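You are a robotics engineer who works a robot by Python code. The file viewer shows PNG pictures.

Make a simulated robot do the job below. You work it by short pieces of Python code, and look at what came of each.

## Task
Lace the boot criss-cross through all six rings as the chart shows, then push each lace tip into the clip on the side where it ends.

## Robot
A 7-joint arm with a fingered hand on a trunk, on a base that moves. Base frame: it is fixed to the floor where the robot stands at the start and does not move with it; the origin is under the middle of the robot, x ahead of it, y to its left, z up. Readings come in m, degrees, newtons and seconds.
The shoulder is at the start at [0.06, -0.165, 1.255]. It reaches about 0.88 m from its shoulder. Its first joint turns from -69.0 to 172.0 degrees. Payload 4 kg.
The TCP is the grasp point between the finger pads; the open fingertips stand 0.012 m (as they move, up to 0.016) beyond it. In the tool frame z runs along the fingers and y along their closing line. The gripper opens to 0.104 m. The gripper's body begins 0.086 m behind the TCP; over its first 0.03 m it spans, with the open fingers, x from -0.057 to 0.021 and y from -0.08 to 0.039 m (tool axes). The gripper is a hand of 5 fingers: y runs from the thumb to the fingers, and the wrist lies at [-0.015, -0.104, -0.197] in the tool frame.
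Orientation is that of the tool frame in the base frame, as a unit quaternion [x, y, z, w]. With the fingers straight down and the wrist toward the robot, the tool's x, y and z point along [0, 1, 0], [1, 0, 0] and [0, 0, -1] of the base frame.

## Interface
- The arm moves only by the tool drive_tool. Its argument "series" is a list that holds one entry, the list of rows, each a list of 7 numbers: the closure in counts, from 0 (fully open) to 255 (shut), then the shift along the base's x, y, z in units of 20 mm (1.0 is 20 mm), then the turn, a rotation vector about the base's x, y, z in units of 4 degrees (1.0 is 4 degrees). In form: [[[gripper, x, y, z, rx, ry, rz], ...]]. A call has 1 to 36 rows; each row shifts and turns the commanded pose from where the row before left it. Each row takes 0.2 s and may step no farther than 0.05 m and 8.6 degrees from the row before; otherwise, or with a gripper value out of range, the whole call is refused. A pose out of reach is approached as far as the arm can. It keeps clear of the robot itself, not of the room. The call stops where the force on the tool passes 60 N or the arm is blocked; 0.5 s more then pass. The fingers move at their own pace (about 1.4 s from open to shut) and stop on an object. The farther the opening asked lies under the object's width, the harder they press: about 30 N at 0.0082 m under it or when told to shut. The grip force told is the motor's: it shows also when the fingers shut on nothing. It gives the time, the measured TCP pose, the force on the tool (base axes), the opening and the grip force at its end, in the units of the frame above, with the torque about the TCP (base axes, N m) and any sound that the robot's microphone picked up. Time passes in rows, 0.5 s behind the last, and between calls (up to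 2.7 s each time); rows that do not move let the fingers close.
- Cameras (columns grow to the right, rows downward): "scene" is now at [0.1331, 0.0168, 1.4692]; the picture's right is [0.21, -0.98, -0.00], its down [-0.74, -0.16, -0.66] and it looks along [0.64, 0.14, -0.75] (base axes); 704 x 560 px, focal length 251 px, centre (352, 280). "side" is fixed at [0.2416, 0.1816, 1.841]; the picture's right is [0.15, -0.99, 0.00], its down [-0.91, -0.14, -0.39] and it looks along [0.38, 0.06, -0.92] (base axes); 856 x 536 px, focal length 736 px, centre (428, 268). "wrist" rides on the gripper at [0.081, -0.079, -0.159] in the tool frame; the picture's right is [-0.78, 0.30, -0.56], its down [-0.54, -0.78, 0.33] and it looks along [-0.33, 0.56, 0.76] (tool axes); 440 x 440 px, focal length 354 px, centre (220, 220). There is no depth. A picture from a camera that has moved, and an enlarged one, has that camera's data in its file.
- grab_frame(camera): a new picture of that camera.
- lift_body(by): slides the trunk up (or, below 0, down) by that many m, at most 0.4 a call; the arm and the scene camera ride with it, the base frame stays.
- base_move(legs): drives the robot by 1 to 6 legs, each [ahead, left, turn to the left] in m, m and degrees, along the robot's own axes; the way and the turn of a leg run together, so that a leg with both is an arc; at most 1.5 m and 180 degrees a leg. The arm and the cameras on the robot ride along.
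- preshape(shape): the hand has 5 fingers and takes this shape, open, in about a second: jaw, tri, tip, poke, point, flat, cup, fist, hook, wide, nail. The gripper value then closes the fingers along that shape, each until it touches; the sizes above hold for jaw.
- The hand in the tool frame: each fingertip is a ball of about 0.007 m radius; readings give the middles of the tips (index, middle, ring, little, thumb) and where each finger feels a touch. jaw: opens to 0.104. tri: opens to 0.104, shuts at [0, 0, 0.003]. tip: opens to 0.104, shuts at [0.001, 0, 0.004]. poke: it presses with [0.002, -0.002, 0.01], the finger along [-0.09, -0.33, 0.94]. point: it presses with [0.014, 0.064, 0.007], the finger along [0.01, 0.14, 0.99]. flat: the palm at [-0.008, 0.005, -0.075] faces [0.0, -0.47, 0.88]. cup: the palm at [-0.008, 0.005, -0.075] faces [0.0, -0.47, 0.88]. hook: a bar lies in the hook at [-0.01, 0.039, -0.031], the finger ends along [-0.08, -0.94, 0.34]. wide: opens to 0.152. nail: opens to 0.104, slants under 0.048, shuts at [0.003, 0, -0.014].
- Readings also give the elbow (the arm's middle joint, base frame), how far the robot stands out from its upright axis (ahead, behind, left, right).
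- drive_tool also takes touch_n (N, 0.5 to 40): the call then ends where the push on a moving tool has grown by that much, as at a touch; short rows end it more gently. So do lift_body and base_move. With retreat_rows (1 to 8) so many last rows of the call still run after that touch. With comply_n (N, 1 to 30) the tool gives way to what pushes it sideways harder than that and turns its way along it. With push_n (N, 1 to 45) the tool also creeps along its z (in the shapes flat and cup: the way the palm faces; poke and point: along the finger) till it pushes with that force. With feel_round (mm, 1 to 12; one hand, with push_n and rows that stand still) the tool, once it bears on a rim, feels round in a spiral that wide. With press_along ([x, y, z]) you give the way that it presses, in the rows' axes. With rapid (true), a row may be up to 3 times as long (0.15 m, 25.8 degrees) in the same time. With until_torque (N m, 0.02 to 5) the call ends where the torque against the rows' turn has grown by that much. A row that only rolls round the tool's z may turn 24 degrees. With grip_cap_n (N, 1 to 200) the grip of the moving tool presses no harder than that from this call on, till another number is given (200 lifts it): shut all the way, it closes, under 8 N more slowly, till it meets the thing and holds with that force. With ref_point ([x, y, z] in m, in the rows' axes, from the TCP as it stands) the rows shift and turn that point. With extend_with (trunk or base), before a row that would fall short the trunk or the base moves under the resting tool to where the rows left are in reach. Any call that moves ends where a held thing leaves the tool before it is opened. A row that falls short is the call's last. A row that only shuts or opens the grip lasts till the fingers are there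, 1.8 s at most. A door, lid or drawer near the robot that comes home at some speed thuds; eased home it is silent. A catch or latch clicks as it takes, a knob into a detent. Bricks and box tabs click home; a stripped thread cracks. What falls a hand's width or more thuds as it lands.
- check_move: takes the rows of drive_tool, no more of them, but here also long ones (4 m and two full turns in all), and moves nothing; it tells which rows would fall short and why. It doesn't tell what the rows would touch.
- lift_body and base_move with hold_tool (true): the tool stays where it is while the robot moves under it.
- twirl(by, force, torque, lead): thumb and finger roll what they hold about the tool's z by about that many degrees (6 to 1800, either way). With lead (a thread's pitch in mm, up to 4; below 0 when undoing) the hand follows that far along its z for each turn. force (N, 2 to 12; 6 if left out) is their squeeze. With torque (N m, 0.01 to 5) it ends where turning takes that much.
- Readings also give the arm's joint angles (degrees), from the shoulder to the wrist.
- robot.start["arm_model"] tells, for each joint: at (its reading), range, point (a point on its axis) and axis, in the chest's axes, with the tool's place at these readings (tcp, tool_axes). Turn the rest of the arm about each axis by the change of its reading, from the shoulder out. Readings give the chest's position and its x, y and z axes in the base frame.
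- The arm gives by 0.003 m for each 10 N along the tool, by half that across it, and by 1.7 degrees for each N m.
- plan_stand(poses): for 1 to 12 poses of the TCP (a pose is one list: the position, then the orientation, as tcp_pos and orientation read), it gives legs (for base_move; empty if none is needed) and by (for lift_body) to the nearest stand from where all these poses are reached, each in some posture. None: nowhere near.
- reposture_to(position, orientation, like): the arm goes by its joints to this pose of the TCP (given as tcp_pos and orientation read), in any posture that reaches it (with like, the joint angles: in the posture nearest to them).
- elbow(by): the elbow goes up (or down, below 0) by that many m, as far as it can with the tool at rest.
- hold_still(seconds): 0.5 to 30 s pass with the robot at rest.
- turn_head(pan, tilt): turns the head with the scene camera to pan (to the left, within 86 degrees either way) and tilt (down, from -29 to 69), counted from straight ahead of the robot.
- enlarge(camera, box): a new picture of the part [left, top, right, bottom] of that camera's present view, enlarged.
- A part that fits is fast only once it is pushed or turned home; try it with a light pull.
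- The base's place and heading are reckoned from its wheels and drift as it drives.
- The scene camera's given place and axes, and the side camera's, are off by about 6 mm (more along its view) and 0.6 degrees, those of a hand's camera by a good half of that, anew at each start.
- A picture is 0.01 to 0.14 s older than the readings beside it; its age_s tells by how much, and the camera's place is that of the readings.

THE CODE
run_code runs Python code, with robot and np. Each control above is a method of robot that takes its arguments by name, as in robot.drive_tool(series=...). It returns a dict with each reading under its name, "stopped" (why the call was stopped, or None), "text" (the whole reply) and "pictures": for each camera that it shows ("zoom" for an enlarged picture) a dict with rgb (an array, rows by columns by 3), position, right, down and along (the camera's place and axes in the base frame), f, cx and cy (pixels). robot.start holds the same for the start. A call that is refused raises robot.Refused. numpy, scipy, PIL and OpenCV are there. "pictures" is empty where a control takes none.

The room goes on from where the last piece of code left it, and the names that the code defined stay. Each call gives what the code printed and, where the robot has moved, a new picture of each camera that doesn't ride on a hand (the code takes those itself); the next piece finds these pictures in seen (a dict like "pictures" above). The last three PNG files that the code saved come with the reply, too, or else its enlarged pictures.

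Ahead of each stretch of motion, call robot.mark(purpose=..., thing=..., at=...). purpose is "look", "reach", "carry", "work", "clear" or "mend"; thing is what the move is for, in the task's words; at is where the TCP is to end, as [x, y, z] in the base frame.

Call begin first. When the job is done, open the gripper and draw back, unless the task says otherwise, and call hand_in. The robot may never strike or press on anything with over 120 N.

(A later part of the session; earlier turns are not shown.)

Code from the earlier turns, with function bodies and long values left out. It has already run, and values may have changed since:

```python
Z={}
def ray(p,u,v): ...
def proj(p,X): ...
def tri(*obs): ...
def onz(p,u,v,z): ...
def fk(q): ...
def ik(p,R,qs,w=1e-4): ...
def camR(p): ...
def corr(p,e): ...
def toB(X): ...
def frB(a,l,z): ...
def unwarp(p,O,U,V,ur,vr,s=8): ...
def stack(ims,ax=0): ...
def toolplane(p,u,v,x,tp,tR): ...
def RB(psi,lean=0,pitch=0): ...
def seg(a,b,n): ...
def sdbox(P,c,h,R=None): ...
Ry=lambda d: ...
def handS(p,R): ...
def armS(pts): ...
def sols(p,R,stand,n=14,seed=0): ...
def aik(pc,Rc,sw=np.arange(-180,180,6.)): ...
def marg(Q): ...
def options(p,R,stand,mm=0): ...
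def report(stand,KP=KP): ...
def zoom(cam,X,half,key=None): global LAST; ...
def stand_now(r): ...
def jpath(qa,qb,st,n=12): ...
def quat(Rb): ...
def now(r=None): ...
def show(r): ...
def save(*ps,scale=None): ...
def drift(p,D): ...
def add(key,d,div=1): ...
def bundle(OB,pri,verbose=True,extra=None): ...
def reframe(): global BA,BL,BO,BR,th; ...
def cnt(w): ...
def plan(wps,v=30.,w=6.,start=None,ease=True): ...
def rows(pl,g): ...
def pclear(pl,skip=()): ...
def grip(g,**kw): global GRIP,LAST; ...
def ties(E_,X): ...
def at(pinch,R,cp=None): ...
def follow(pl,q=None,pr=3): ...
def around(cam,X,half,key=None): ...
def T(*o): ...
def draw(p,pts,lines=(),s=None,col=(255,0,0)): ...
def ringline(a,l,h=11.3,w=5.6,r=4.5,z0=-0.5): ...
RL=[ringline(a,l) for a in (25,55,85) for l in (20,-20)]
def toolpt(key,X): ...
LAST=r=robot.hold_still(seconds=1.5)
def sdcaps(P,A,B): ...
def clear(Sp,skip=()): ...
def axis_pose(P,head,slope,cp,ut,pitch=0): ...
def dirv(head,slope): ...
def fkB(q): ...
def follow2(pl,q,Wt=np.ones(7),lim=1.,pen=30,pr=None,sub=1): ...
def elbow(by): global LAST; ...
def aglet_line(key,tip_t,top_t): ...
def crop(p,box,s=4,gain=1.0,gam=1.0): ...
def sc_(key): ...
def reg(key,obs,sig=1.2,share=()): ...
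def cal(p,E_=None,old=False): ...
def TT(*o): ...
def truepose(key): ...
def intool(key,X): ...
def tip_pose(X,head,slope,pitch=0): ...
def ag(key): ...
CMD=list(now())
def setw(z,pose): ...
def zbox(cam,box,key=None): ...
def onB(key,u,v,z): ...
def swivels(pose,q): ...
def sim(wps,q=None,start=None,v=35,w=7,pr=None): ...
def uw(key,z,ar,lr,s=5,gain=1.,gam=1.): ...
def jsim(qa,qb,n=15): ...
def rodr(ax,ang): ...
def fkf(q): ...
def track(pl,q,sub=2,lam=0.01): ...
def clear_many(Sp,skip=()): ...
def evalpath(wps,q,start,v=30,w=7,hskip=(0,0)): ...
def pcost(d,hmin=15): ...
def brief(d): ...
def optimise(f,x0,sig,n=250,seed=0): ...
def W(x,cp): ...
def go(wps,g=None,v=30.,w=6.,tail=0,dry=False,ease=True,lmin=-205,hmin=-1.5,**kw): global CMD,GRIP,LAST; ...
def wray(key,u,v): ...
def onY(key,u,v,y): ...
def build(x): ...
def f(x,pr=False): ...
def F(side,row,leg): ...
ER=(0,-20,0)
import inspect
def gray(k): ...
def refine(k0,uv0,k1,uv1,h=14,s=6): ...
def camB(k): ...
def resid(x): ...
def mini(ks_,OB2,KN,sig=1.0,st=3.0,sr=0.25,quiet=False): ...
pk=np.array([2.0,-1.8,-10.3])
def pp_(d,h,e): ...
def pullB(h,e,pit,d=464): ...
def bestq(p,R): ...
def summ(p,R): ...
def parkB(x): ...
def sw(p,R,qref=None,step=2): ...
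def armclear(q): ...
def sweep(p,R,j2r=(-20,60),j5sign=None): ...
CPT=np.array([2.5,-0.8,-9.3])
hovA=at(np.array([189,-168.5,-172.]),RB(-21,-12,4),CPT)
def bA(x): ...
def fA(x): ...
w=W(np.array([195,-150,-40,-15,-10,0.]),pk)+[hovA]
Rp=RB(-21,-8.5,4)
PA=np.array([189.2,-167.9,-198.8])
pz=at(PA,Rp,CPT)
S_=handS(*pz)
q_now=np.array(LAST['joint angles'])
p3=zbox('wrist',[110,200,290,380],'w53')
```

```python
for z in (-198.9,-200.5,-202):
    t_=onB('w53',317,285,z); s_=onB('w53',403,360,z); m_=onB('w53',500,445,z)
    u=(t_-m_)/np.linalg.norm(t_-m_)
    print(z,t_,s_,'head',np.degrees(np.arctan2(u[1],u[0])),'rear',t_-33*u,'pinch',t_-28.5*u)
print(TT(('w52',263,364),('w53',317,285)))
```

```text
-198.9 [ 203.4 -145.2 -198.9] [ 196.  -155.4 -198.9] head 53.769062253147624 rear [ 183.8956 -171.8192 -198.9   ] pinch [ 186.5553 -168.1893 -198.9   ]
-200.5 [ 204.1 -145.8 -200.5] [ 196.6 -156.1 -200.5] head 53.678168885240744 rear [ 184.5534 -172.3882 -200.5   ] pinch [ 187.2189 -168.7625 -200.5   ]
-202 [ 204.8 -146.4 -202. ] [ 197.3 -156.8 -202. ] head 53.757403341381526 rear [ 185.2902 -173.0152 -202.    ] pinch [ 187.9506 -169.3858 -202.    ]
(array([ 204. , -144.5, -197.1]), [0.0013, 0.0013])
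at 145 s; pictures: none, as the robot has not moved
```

```python
P=np.array([187.0,-168.8,-198.8])
r=go([at(P+[0,0,2.5],Rp,CPT),at(P+[0,0,-4.5],Rp,CPT)],v=1.6,w=3,hmin=-6,touch_n=2,ease=False)
print(r['text'][:400]); print(CMD[0], CMD[0]+CMD[1]@CPT)
p3=zbox('wrist',[110,200,290,380],'w54')
save(p3)
```

```text
rows 7 hand ((-4.9, 'table'), 6, 7) elbow l min -130 joint margin 52 err 0.0 arm (40.4, 'plate') end [  29.   29.  -10.   55.   38.  -41.   12. -254. -128.   20.]
t 146.7 stop stopped in row 7: the force on the tool changed by as much as was asked; the commanded pose now lies on the row's line, as far along as the tool got tcpB [ 186.8 -169.7 -208.4] F [0.4, -0.9, 0.8] w 0.0129 gf 0.0 q [28.0, 28.7, -11.3, 59.8, 25.7, -44.8, 19.8] elbow [-254. -123.   18.] tips [0.0033, 0.0132, -0.0137] [0.0028, -0.0135, -0.0143] chestz 1.2548
    touch: [-, -, -, -, [-0.0023, -0.017, -0.0074]]
    joints allow a turn about the tool's z of: [80.0, -50.0]
    stopped in row 7: the force on the tool changed by as much as was asked; the commanded pose now lies on the row's line, as far along as the tool got
read-cmd [-1.22  0.66  4.34] [-0.15  0.25 -0.  ]
CMD reset to reading
time_s: 146.7
tcp_pos: [0.8347, -0.0151, 0.7738]
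orientation: [0.744, 0.664, 0.076, -0.023]
contact_force: [0.4, -0.9, 0.8]
moment: [0.0, -0.01, 0.01]
width: 0.0129
grasp_force: 0.0
shape: nail
fingertips: [[0.0033, 0.0132, -0.0137], [-0.0082, -0.0039, -0.0473], [-0.0249, -0.0065, -0.0552], [-0.0368, -0.0079, -0.062], [0.0028, -0.0135, -0.0143]]
touch: [-, -, -, -, [-0.0023, -0.017, -0.0074]]
join
[ 186.7508 -169.6904 -208.4477] [ 185.8173 -168.1154 -198.9594]
at 147 s; pictures: scene, side, v0.png
```

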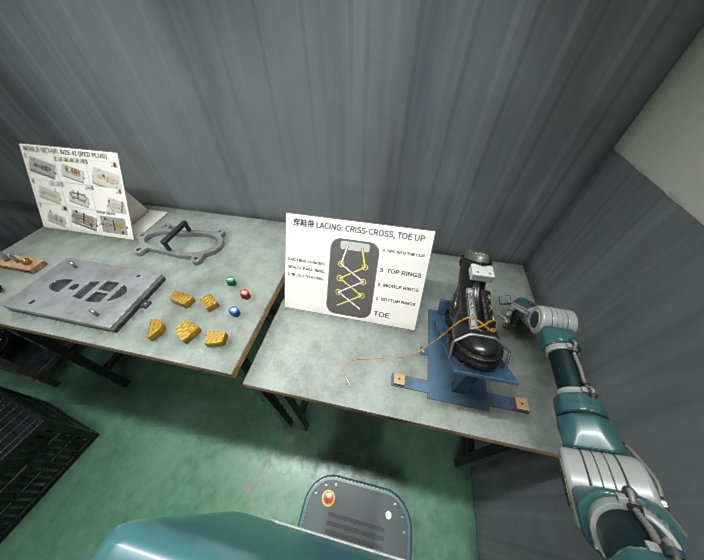

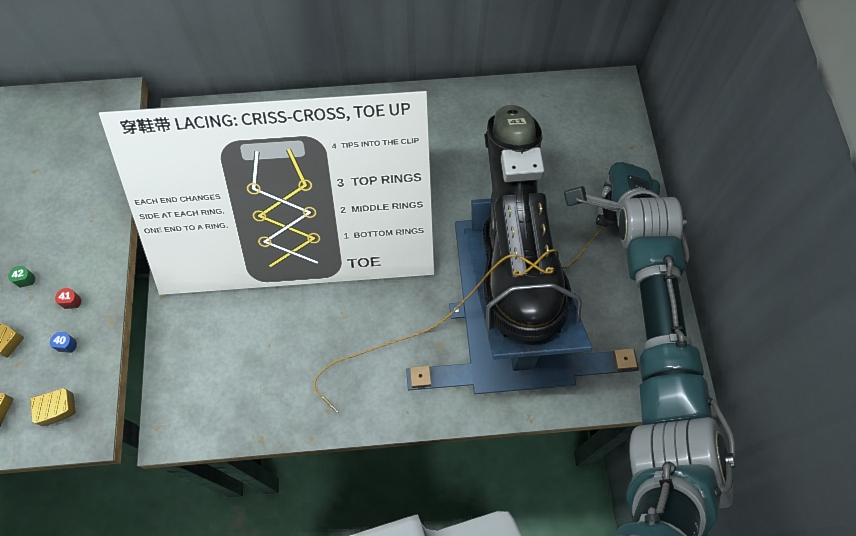

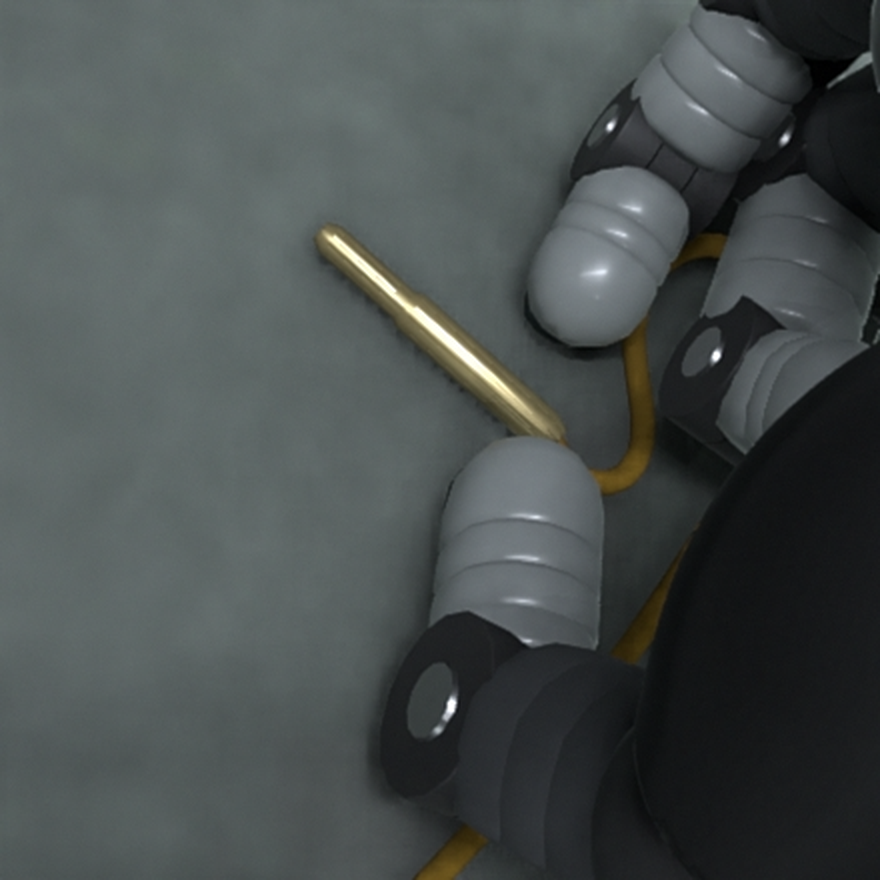

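```python
nz=CMD[1].T@np.array([0,0,1.]); c0_=np.array([-2.3,-17,-7.4])
def onplane(k,u,v,hh,c0=c0_,n=None):
    n=nz if n is None else n
    o,d=wray(k,u,v); t=((c0+hh*n-o)@n)/(d@n); return o+t*d
print(nz)
for hh in (2.15,):
    t_=onplane('w54',322,234,hh); r_=onplane('w54',559,436,hh); print(t_,r_,np.linalg.norm(t_-r_), np.degrees(np.arctan2(t_[1]-r_[1],t_[0]-r_[0])))
print('table z at index nail',[( (c0_-np.array([x,y,0]))@nz)/nz[2] for x,y in [(3,8),(-2,8),(3,-1),(-2,-1)]])
```

```text
[ 0.1435  0.0667 -0.9874]
[30.6485  7.6869 -3.1216] [-2.1878 -0.7533 -8.4644] 34.32206635351324 14.41509086804539
table z at index nail [np.float64(-4.941966164268359), np.float64(-5.668755332057519), np.float64(-5.5495155987034055), np.float64(-6.276304766492567)]
at 147 s; pictures: none, as the robot has not moved
```

```python
Pn=CMD[0]+CMD[1]@CPT
Rp2=RB(-21,-5,2.5)
r=go([at(Pn,Rp2,CPT)],v=2,w=2,tail=3,hmin=-8,push_n=3,ease=False)
p3=zbox('wrist',[110,200,290,380],'w55')
r=grip(255,grip_cap_n=5,push_n=3)
print(r['text'][:200])
p4=zbox('wrist',[110,200,290,380],'w56')
save(p3,p4)
```

```text
rows 5 hand ((-0.4, 'table'), 0, 2) elbow l min -128 joint margin 52 err 0.1 arm (38.6, 'plate') end [  29.   29.  -11.   56.   33.  -44.   16. -250. -127.   22.]
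t 148.1 stop None tcpB [ 187.5 -168.6 -210. ] F [0.1, -1.0, 2.1] w 0.0129 gf 0.1 q [29.3, 28.0, -12.5, 59.4, 21.6, -47.3, 21.7] elbow [-249. -122.   22.] tips [0.0033, 0.0132, -0.0137] [0.0016, -0.0144, -0.015] chestz 1.2548
    mean force: [-0.79, -0.43, 2.79]
    touch: [-, -, -, -, [-0.002, -0.0165, -0.0082]]
    joints allow a turn about the tool's z of: [80.0, -50.0]
read-cmd [ 1.18  1.47 -1.65] [ 0.1  -0.33 -0.23]
CMD reset to reading
t 150.0 stop None tcpB [ 188.4 -169.2 -209.2] F [-0.7, 0.3, 3.9] w 0.0002 gf 4.8 q [29.5, 28.0, -12.6, 58.9, 21.7, -47.3, 21.4] elbow [-249. -116.   20.] tips [0.0045, 0.0052, -0.0144] [0.0015, -0.01, -0.0155] chestz 1.2558
    touch: [[0.0021, 0.0008, -0.0088], -, -, -, [0.0016, -0.0052, -0.0103]]
    joints allow a turn about the tool's z of: [80.0, -50.0]
time_s: 150.0
tcp_pos: [0.8362, -0.0142, 0.773]
orientation: [0.748, 0.662, 0.047, -0.012]
contact_force: [-0.7, 0.3, 3.9]
moment: [0.03, 0.0, -0.02]
width: 0.0002
grasp_force: 4.8
shape: nail
fingert
at 150 s; pictures: scene, side, v0.png, v1.png
```

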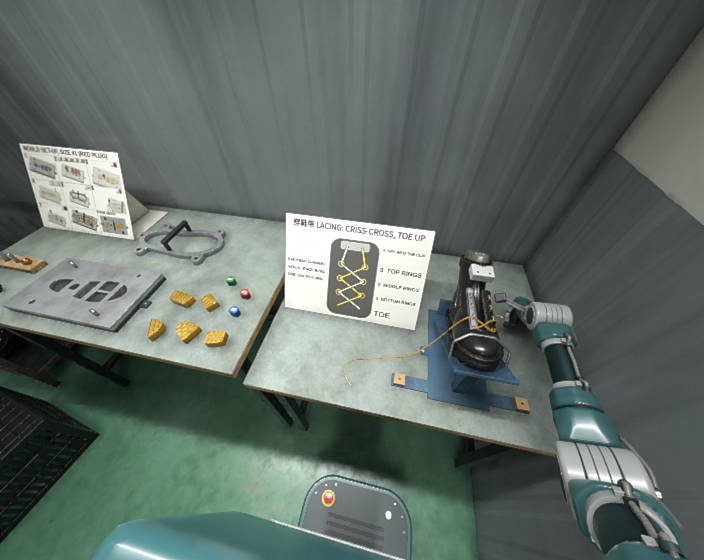

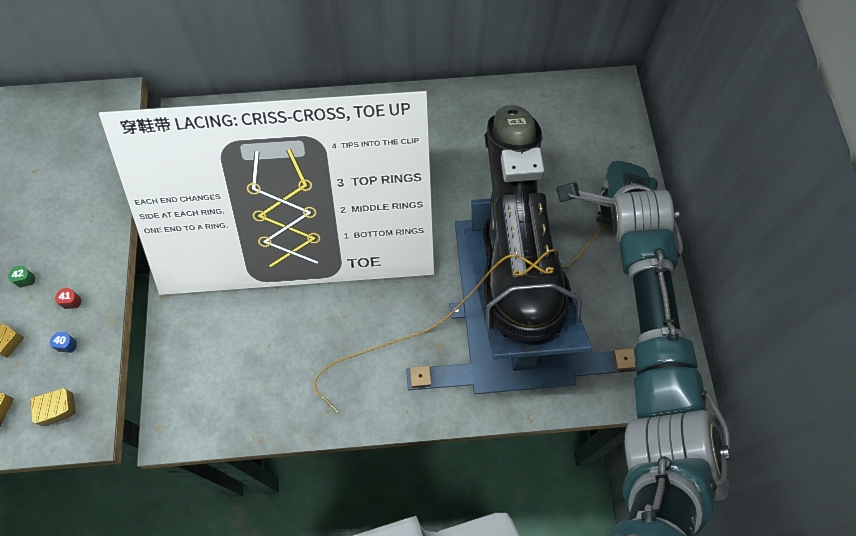

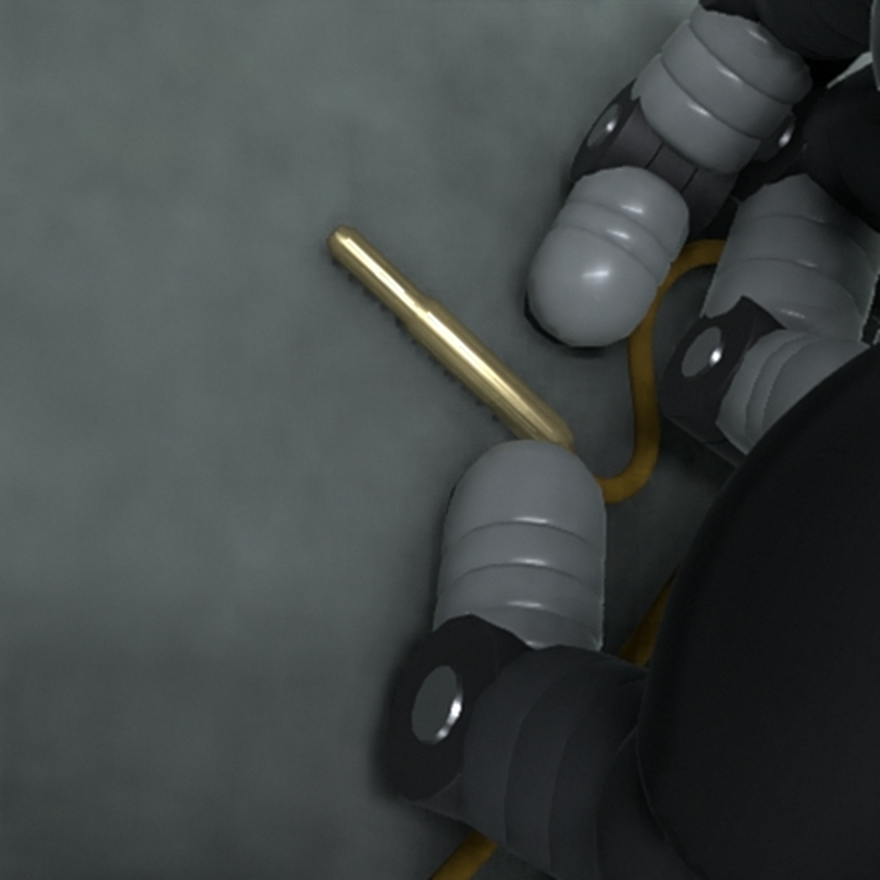

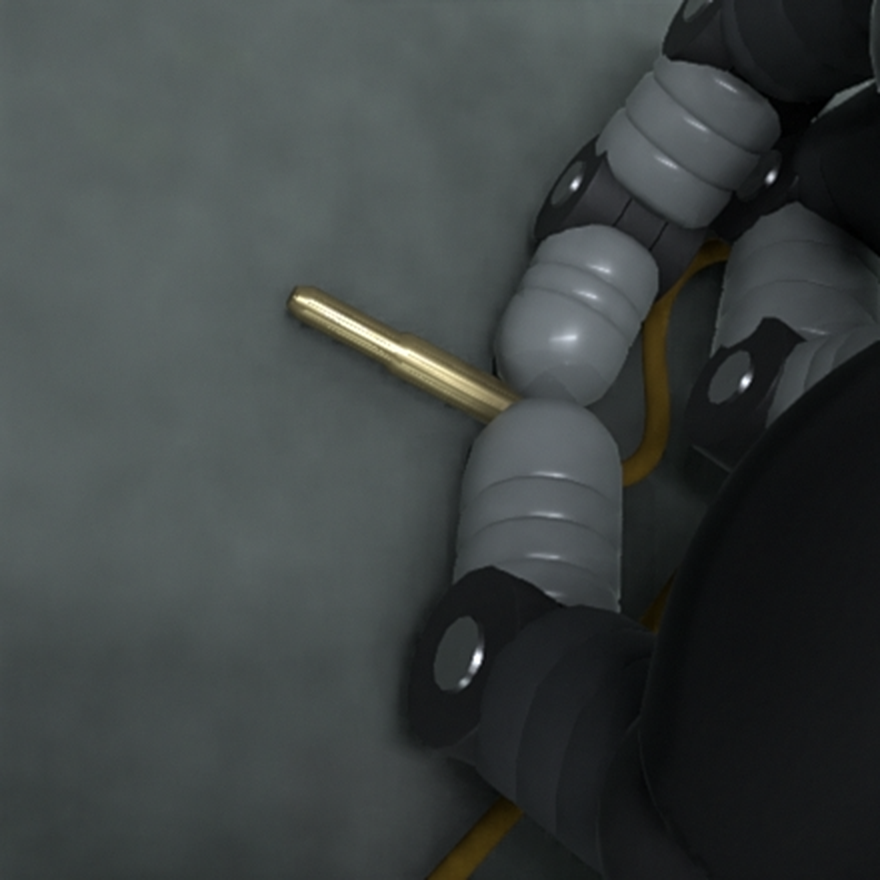

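```python
robot.mark(purpose="carry", thing="lace tip to the left middle ring", at=[float(v) for v in frB(46,-8,12)])
p0,R0=CMD
r=go([(p0+np.array([-1,-1,24.]),R0)],v=8,w=3,hmin=-8,grip_cap_n=4)
p4=zbox('wrist',[110,200,290,380],'w57')
save(p4)
```

```text
rows 5 hand ((0.7, 'shaft'), 0, 5) elbow l min -145 joint margin 50 err 0.1 arm (45.1, 'plate') end [  35.   33.  -19.   56.   42.  -49.   -7. -235. -145.   46.]
t 151.5 stop None tcpB [ 187.  -171.5 -186.7] F [0.2, -0.3, -0.1] w 0.0 gf 3.8 q [29.0, 29.3, -12.0, 63.6, 21.9, -51.4, 22.3] elbow [-250. -126.   22.] tips [0.004, 0.0053, -0.013] [0.0034, -0.01, -0.0151] chestz 1.2545
    touch: [[0.002, 0.001, -0.0089], -, -, -, [0.0009, -0.0045, -0.0092]]
    joints allow a turn about the tool's z of: [80.0, -60.0]
read-cmd [ 0.48 -1.86 -0.7 ] [-0.06  0.36 -0.07]
at 151 s; pictures: scene, side, v0.png
```

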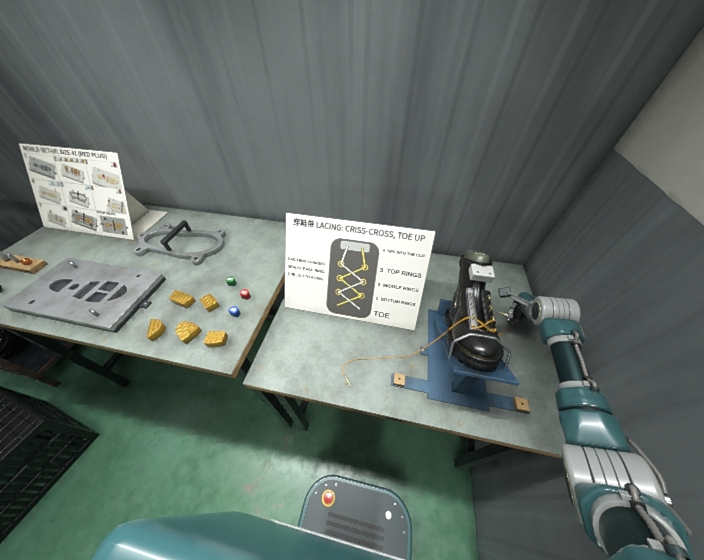

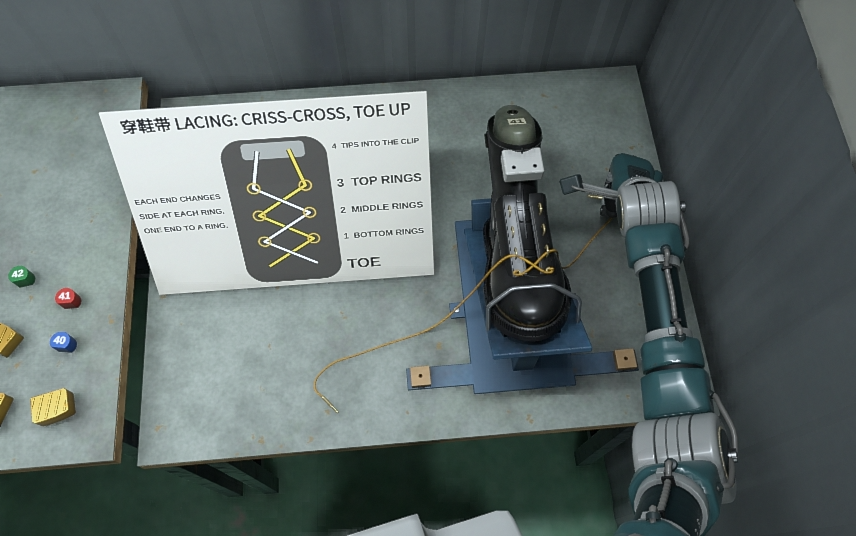

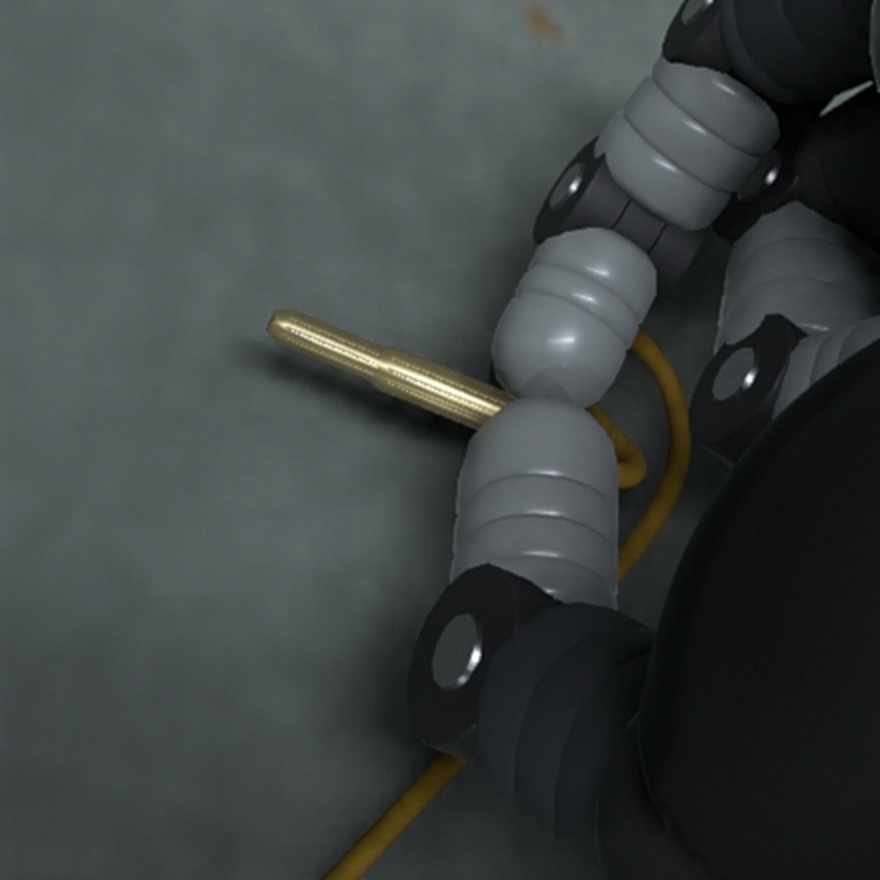

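```python
n55=truepose('w55')[1].T@np.array([0,0,1.]); c55=np.array([-2.0,-16.5,-7.8])
t_=onplane('w55',332,238,2.15,c55,n55); s_=onplane('w55',425,315,2.15,c55,n55); r_=onplane('w55',567,441,2.15,c55,n55)
print(t_,s_,r_,np.linalg.norm(t_-s_),np.linalg.norm(t_-r_))
print('w56 on table',onplane('w56',291,299,2.15,c55,n55),onplane('w56',400,350,2.15,c55,n55))
def rodfit(k,tip,sh,far,P0=np.array([2.4,-2,-9.8])):
    o,dt=wray(k,*tip); _,ds=wray(k,*sh); _,df=wray(k,*far)
    n=np.cross(dt,df); n/=np.linalg.norm(n)
    P=P0-((P0-o)@n)*n
    out=[]
    for y in (-6,-5,-4,-3,-2,-1,0,1,2):
        T=o+dt*(y-o[1])/dt[1]; u=(T-P)/np.linalg.norm(T-P)
        A=np.stack([ds,-u],1); s=np.linalg.lstsq(A,P-o,rcond=None)[0]; S=P+u*s[1]
        print('y',y,'tip',np.round(T,1),'u',np.round(u,3),'L',round(np.linalg.norm(T-P),1),'tip-sh',round(np.linalg.norm(T-S),2))
    print('P',P)
rodfit('w57',(270,322),(385,365),(495,409))
```

```text
[30.3532  6.4374 -5.8974] [17.5196  3.8247 -7.1944] [-2.8756 -1.1769 -9.2968] 13.160896470234718 34.259084396850156
w56 on table [31.8489 -2.3231 -6.1867] [18.7779 -1.357  -7.3314]
y -6 tip [33.1 -6.  -6.7] u [ 0.986 -0.133  0.101] L 31.1 tip-sh 13.23
y -5 tip [32.4 -5.  -4.5] u [ 0.979 -0.102  0.174] L 30.6 tip-sh 13.12
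y -4 tip [31.7 -4.  -2.4] u [ 0.966 -0.07   0.248] L 30.3 tip-sh 13.08
y -3 tip [31.  -3.  -0.2] u [ 0.946 -0.037  0.321] L 30.2 tip-sh 13.13
y -2 tip [30.3 -2.   2. ] u [ 0.92  -0.004  0.392] L 30.3 tip-sh 13.28
y -1 tip [29.6 -1.   4.2] u [0.888 0.029 0.459] L 30.6 tip-sh 13.51
y 0 tip [28.9  0.   6.4] u [0.851 0.06  0.522] L 31.1 tip-sh 13.83
y 1 tip [28.2  1.   8.5] u [0.81  0.091 0.579] L 31.7 tip-sh 14.23
y 2 tip [27.4  2.  10.7] u [0.767 0.119 0.63 ] L 32.6 tip-sh 14.72
P [ 2.4223 -1.8734 -9.851 ]
at 151 s; pictures: none, as the robot has not moved
```

```python
p1=zbox('wrist',[158,245,232,319],'c57')
X=CMD[0]+CMD[1]@np.array([15,-3,-8])
p2=around('scene',frB(*X),40,'s57')
p3=around('side',frB(*X),40,'d57')
save(p1,p2,p3)
```

```text
at 151 s; pictures: v0.png, v1.png, v2.png
```

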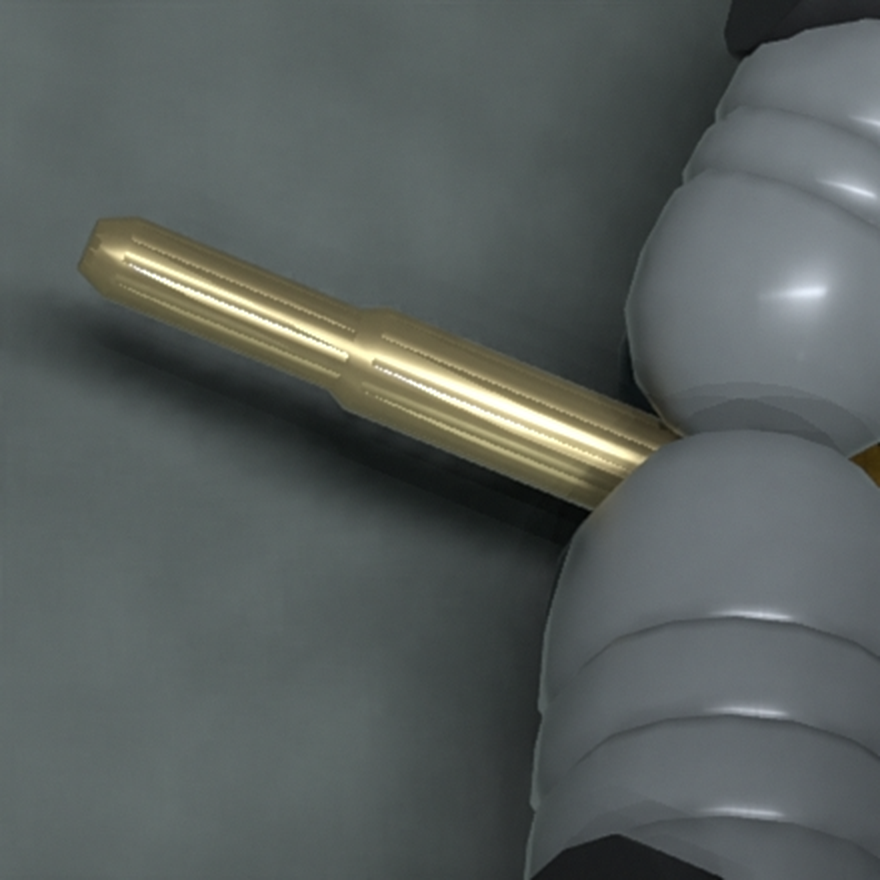

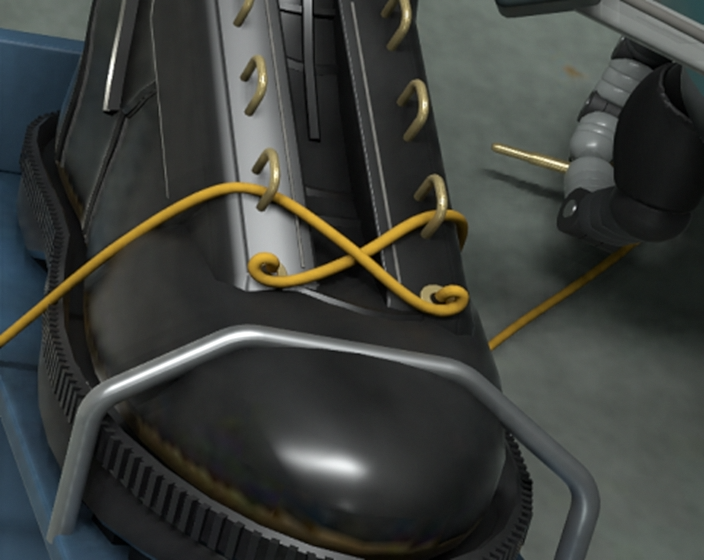

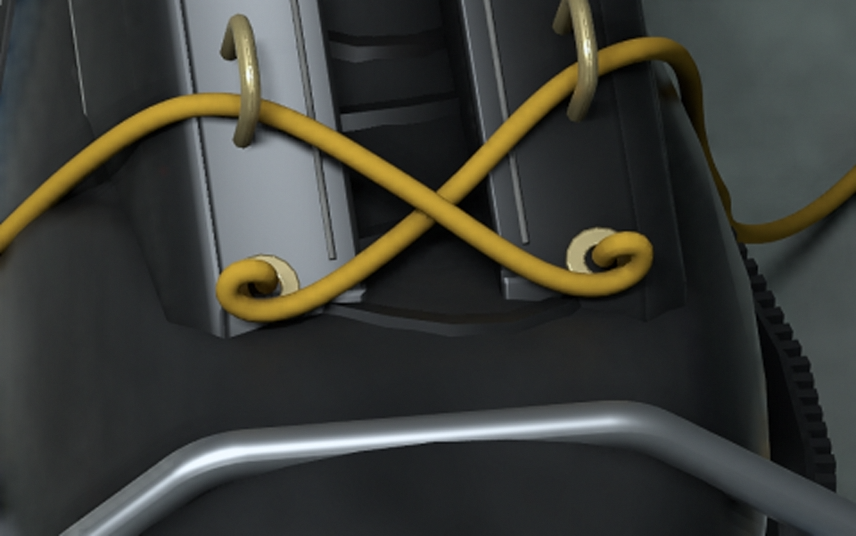

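```python
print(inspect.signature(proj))
pB,RBm=CMD
def pj(k,X):
    z=Z[k]; v=frB(*X)-z['position']; return np.array([z['cx']+z['f']*(v@z['right'])/(v@z['along']),z['cy']+z['f']*(v@z['down'])/(v@z['along'])])
for T_ in ([33.1,-6,-6.7],[32.4,-5,-4.5],[31.7,-4,-2.4],[31,-3,-0.2],[30.3,-2,2]):
    a_=pj('s57',pB+RBm@np.array(T_)); b_=pj('s57',pB+RBm@np.array([2.4,-1.9,-9.85])); print(T_,np.round(a_),np.round(b_),np.degrees(np.arctan2(*(b_-a_)[::-1])).round(1))
save(crop(Z['s57'],[470,110,650,230],s=5))
```

```text
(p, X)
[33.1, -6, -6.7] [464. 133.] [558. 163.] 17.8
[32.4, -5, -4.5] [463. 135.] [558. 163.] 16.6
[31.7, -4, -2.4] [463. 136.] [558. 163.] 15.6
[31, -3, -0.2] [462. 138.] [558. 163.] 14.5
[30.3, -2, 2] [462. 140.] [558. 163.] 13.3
at 151 s; pictures: v0.png
```

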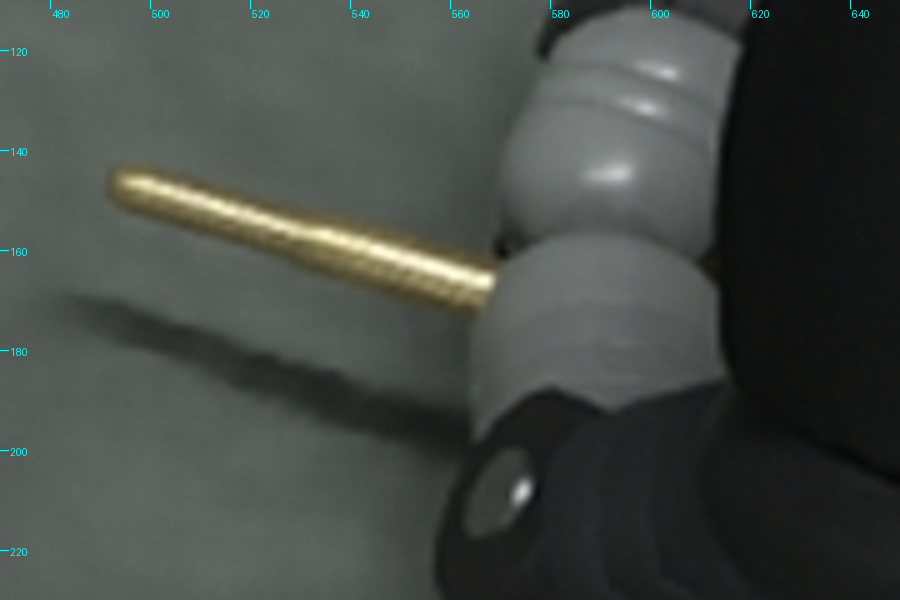

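```python
pk=np.array([2.4,-1.9,-9.85]); TIPt=np.array([32.0,-4.5,-3.5]); UT=(TIPt-pk)/np.linalg.norm(TIPt-pk)
Cl=np.array([55,20,5.])
q_now=np.array(LAST['joint angles'])
for d_,h_,s_ in [(-8,70,22),(-8,74,18),(-3,74,18),(0,75,17),(5,77,14),(10,80,10),(14,84,6),(17.5,87,4),(19,88,4)]:
    for pi_ in (0,4):
        p,R=tip_pose(Cl+d_*dirv(h_,s_),h_,s_,pi_)
        print(d_,h_,s_,pi_,'pinch',np.round(p+R@pk,1),clear(handS(p,R)),end=' | ')
    print()
pre=tip_pose(Cl-8*dirv(74,18),74,18,2)
def bC(x): return W(x,pk)+[(pre[0]+np.array([-3,-25,22.]),pre[1]),pre]
x0=np.array([165,-172,-90,-20,-10,4, 60,-125,40,-14,-6,8.])
d=evalpath(bC(x0),q_now,CMD,v=26,w=6); print(brief(d)); print(np.round(d['o'][::2]))
```

```text
-8 70 22 0 pinch [ 42.8 -13.4  19.4] (5.4, 'rings') | -8 70 22 4 pinch [ 42.8 -13.4  19.4] (6.2, 'rings') | 
-8 74 18 0 pinch [ 44.9 -15.1  16.9] (2.5, 'rings') | -8 74 18 4 pinch [ 44.9 -15.1  16.9] (3.1, 'rings') | 
-3 74 18 0 pinch [ 46.2 -10.5  15.3] (3.4, 'rings') | -3 74 18 4 pinch [ 46.2 -10.5  15.3] (4.3, 'rings') | 
0 75 17 0 pinch [47.5 -8.1 13.9] (3.3, 'rings') | 0 75 17 4 pinch [47.5 -8.1 13.9] (5.2, 'rings') | 
5 77 14 0 pinch [49.5 -4.  11.1] (2.2, 'rings') | 5 77 14 4 pinch [49.5 -4.  11.1] (4.3, 'rings') | 
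10 80 10 0 pinch [51.5  0.2  8.5] (4.5, 'rings') | 10 80 10 4 pinch [51.5  0.2  8.5] (4.9, 'rings') | 
14 84 6 0 pinch [53.3  3.8  6.7] (4.0, 'rings') | 14 84 6 4 pinch [53.3  3.8  6.7] (3.4, 'rings') | 
17.5 87 4 0 pinch [54.3  7.2  5.9] (2.4, 'rings') | 17.5 87 4 4 pinch [54.3  7.2  5.9] (1.8, 'rings') | 
19 88 4 0 pinch [54.6  8.6  5.8] (1.5, 'rings') | 19 88 4 4 pinch [54.6  8.6  5.8] (0.9, 'rings') | 
{'hand': 6.0, 'arm': 63.0, 'el': -239.0, 'm': 16.0, 'err': 0.0, 'step': 8.0, 'L': 441.0, 'q': [32.0, 42.0, -27.0, 118.0, 29.0, -98.0, 30.0], 'elb': [-263.0, -185.0, 62.0], 'n': 17}
[[  34.   34.  -18.   58.   42.  -51.   -7. -238. -149.   47.   56.    0.]
 [  32.   38.  -15.   67.   46.  -56.   -5. -253. -168.   52.   59.    0.]
 [  30.   42.  -13.   76.   48.  -61.   -2. -270. -187.   59.   54.    0.]
 [  26.   47.  -10.   88.   50.  -66.    2. -294. -209.   69.   49.    0.]
 [  21.   51.   -6.  101.   51.  -71.    7. -319. -229.   81.   43.    0.]
 [  18.   54.   -4.  110.   52.  -74.   11. -336. -239.   88.   34.    0.]
 [  23.   52.  -11.  116.   43.  -84.   20. -315. -229.   84.   28.    0.]
 [  32.   45.  -23.  119.   33.  -99.   28. -267. -198.   74.   16.    0.]
 [  32.   42.  -27.  118.   29.  -98.   30. -263. -185.   62.   17.    0.]]
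at 151 s; pictures: none, as the robot has not moved
```

```python
def bC(x): return [at(np.array([186,-170,-150.]),RB(-20,-7,2),pk)]+W(x,pk)+[(pre[0]+np.array([-4,-22,20.]),pre[1]),pre]
def fC(x):
    d=evalpath(bC(x),q_now,CMD,v=26,w=6,hskip=(2,4))
    xx=x.reshape(2,6)
    return pcost(d,hmin=15)+max(0,-d['el']-175)*4+max(0,30-d['arm'])*3+max(0,12-d['m'])*6+0.5*np.abs(xx[:,4:]-[[-8,0],[-5,0]]).sum()+3*max(0,xx[1,0]-65)+3*max(0,xx[1,1]+55)
x0=np.array([160,-150,-20,-18,-10,0, 60,-65,60,-14,-6,4.])
res=optimise(fC,x0,np.array([20,20,25,8,6,6]*2,float),n=400,seed=1)
print(np.round(res[0].reshape(2,6)),res[1])
d=evalpath(bC(res[0]),q_now,CMD,v=26,w=6,hskip=(2,4)); print(brief(d)); print(np.round(d['o'][::2]))
```

```text
[[ 160. -151. -108.  -25.  -10.   18.]
 [  65.  -63.   19.  -31.   -6.   14.]] 440.70165165904444
{'hand': 15.0, 'arm': 55.0, 'el': -173.0, 'm': 13.0, 'err': 0.0, 'step': 9.0, 'L': 423.0, 'q': [28.0, 35.0, -20.0, 118.0, 24.0, -101.0, 23.0], 'elb': [-265.0, -155.0, 33.0], 'n': 17}
[[  35.   34.  -18.   57.   43.  -51.   -8. -234. -148.   49.   55.    0.]
 [  29.   37.  -15.   69.   41.  -49.   -2. -265. -163.   40.   60.    0.]
 [  18.   37.  -10.   85.   30.  -46.   10. -314. -168.   19.   59.    0.]
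 [  15.   38.   -8.   97.   25.  -56.   17. -326. -171.   17.   47.    0.]
 [  14.   38.   -7.  109.   22.  -68.   23. -330. -172.   17.   35.    0.]
 [  15.   38.   -8.  118.   19.  -80.   28. -324. -170.   17.   26.    0.]
 [  20.   38.  -11.  121.   22.  -91.   27. -303. -172.   27.   23.    0.]
 [  28.   38.  -16.  119.   27. -102.   22. -268. -169.   43.   13.    0.]
 [  28.   35.  -20.  118.   24. -101.   23. -265. -155.   33.   14.    0.]]
at 151 s; pictures: none, as the robot has not moved
```

```python
x=np.array([157,-149,-103,-24,-10,17, 62,-64,24,-28,-6,13.])
w=bC(x); d=evalpath(w,q_now,CMD,v=26,w=6,hskip=(2,4)); print(brief(d))
assert d['el']>-185 and d['hand']>10
r=go(w[:-1],v=26,w=6,tail=1)
q_now=np.array(LAST['joint angles']); print(armclear(q_now))
p4=zbox('wrist',[90,170,330,410],'w58')
p2=around('scene',frB(40,-20,0),70,'s58')
save(p4,p2)
```

```text
{'hand': 18.0, 'arm': 60.0, 'el': -183.0, 'm': 14.0, 'err': 0.0, 'step': 11.0, 'L': 414.0, 'q': [29.0, 37.0, -21.0, 118.0, 25.0, -100.0, 25.0], 'elb': [-265.0, -162.0, 40.0], 'n': 16}
rows 16 hand ((6.5, 'shaft'), 0, 15) elbow l min -183 joint margin 13 err 0.3 arm (60.6, 'plate') end [  29.   39.  -18.  119.   29. -102.   23. -268. -175.   50.]
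t 154.9 stop None tcpB [ 41.4 -43.1  25.9] F [0.6, 0.1, 0.4] w 0.0 gf 4.0 q [24.8, 30.3, -14.0, 123.0, 9.5, -107.7, 34.8] elbow [-270. -130.   11.] tips [0.004, 0.0053, -0.013] [0.0034, -0.01, -0.0151] chestz 1.2561
    touch: [[0.002, -0.0005, -0.009], -, -, -, [0.0011, -0.0036, -0.0086]]
    joints allow a turn about the tool's z of: [10.0, -230.0]
read-cmd [-0.74 -2.05 -1.58] [-0.45  0.42 -0.1 ]
(82.9, 'wall')
at 155 s; pictures: scene, side, v0.png, v1.png
```

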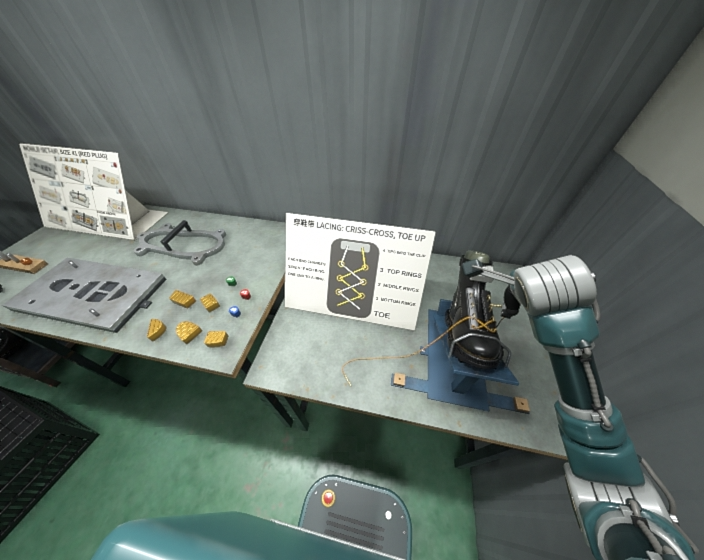

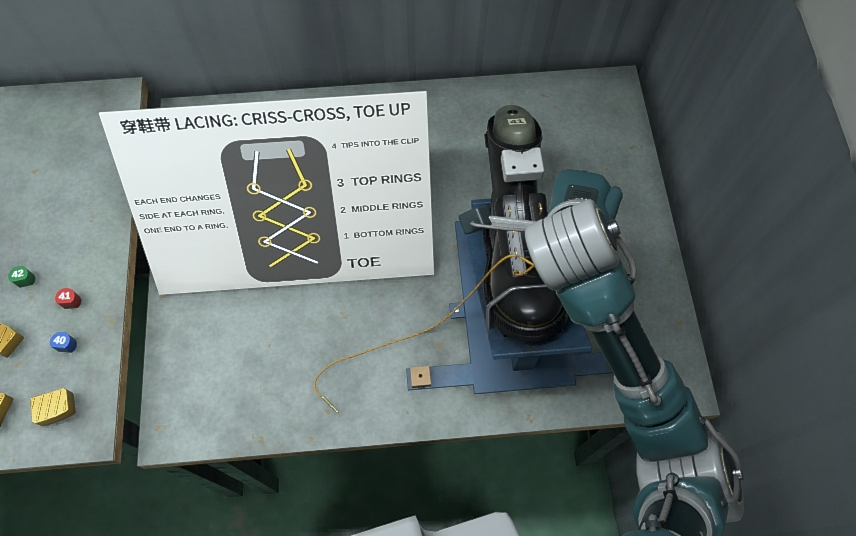

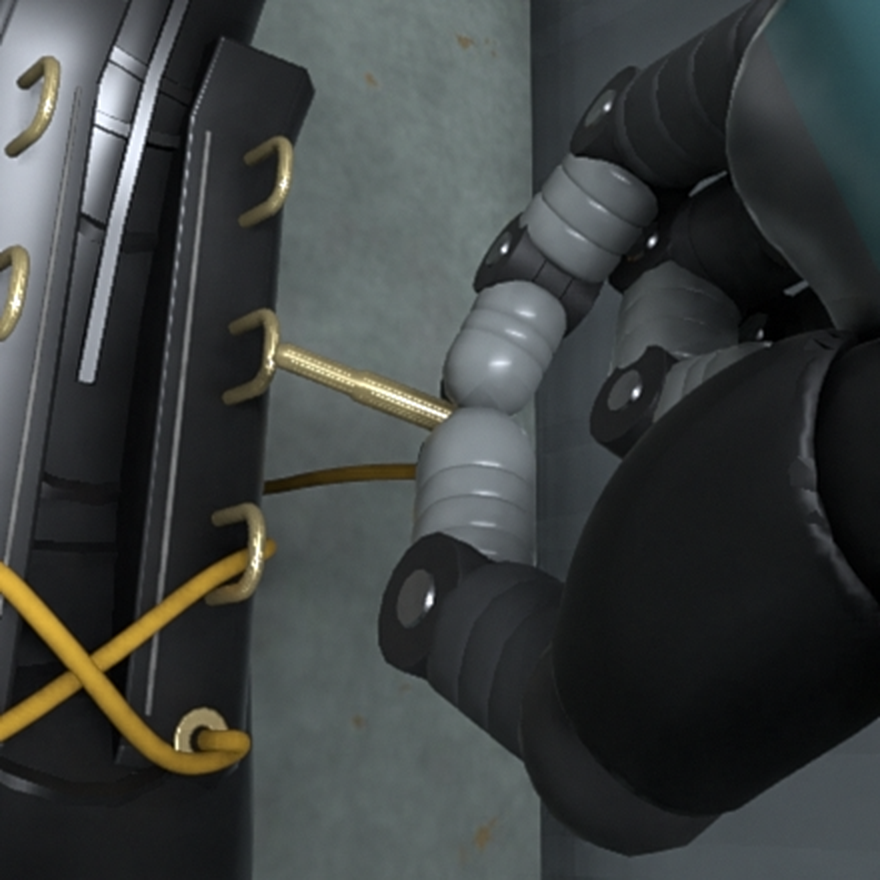

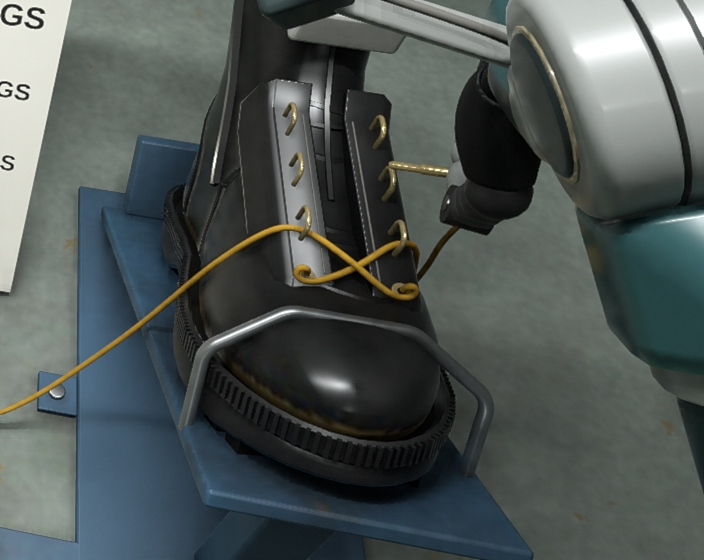

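```python
reg('w58',[(F('R',1,'f'),(213,597)),(F('R',1,'b'),(218,518)),(F('R',2,'f'),(229,396)),(F('R',2,'b'),(236,328)),(F('R',3,'f'),(244,221)),(F('R',3,'b'),(251,160)),(F('L',3,'f'),(11,149)),(F('L',3,'b'),(22,80)),(ER,(201,735))])
p,R=truepose('w58'); print(p, 'tip by hand',p+R@TIPt)
save(crop(Z['s58'],[270,90,470,270],s=4.5))
```

```text
w58 shift [-0.21 -2.73 -1.99] res [ 0.1 -3.1  1.4 -1.3  0.3 -0.7 -1.1 -0.8 -0.4 -1.3 -2.4 -0.7 -0.2  1.7 -0.2  4.7  2.3  1.8]
[ 41.8945 -43.8287  25.4402] tip by hand [ 48.6973 -12.0447  25.4845]
Traceback (most recent call last):
  File "code140", line 3, in <module>
    save(crop(Z['s58'],[270,90,470,270],s=4.5))
         ~~~~^^^^^^^^^^^^^^^^^^^^^^^^^^^^^^^^^
  File "code46", line 4, in crop
    im=Image.fromarray((np.clip(gain*a**gam,0,1)*255).astype(np.uint8)).resize(((box[2]-box[0])*s,(box[3]-box[1])*s),Image.BICUBIC)
TypeError: 'float' object cannot be interpreted as an integer
at 155 s; pictures: none, as the robot has not moved
```

```python
p2=around('scene',frB(50,-5,0),38,'s58b')
save(p2)
```

```text
at 155 s; pictures: v0.png
```

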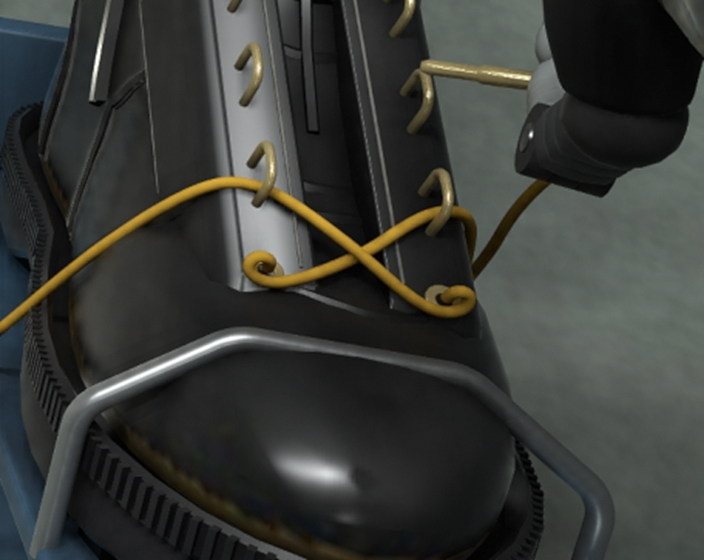

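```python
reg('s58b',[(F('R',1,'f'),(430,233)),(F('R',1,'b'),(423,190)),(F('R',2,'f'),(410,130)),(F('R',2,'b'),(404,91)),(F('R',3,'f'),(395,30)),(F('L',2,'f'),(243,103)),(F('L',2,'b'),(239,66)),(F('L',1,'f'),(257,203)),(F('L',1,'b'),(251,163))])
X,e_=TT(('w58',277,352),('s58b',421,66)); print(X,e_,intool('w58',X))
X,e_=TT(('w58',358,384),('s58b',477,74)); print(X,e_,intool('w58',X))
```

```text
s58b shift [ 0.5   0.3  -1.13] res [ 0.3 -2.5 -0.   1.5  1.1 -1.6  0.3  1.  -1.8  2.9  0.3 -1.1 -0.4  0.1 -0.4 -0.9  0.5  0.9]
[ 48.9 -12.5  24.7] [0.0001, 0.0001] [31.7233 -4.2007 -2.6648]
[ 45.  -22.8  29.7] [0.0003, 0.0003] [20.2694 -4.0338 -6.5481]
at 155 s; pictures: none, as the robot has not moved
```

```python
CMD[0]=CMD[0]+Z['w58']['dl']
TIPt=np.array([31.8,-4.3,-3.0]); UT=(TIPt-pk)/np.linalg.norm(TIPt-pk)
pre=tip_pose(Cl-6*dirv(74,20),74,20,3)
r=go([(pre[0]+np.array([-2,-9,9.]),pre[1]),pre],v=7,w=3,tail=1)
p4=zbox('wrist',[90,170,290,370],'w59')
p2=around('scene',np.array([50,5,5.]),38,'s59')
save(draw(Z['w59'],[],RL),p2)
```

```text
rows 8 hand ((4.5, 'rings'), 6, 7) elbow l min -153 joint margin 11 err 0.0 arm (80.9, 'toe') end [  27.   32.  -18.  119.   20. -102.   20. -265. -141.   22.]
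t 157.0 stop None tcpB [ 47.4 -15.7   9.9] F [0.5, -0.4, -0.7] w 0.0 gf 3.9 q [24.7, 27.7, -18.8, 121.9, 4.9, -106.3, 36.8] elbow [-267. -116.    6.] tips [0.004, 0.0053, -0.013] [0.0034, -0.01, -0.0151] chestz 1.2561
    touch: [[0.0019, 0.0003, -0.0098], -, -, -, [0.0019, -0.0038, -0.009]]
    joints allow a turn about the tool's z of: [20.0, -240.0]
read-cmd [0.47 1.28 1.78] [ 0.11  0.31 -0.16]
at 157 s; pictures: scene, side, v0.png, v1.png
```

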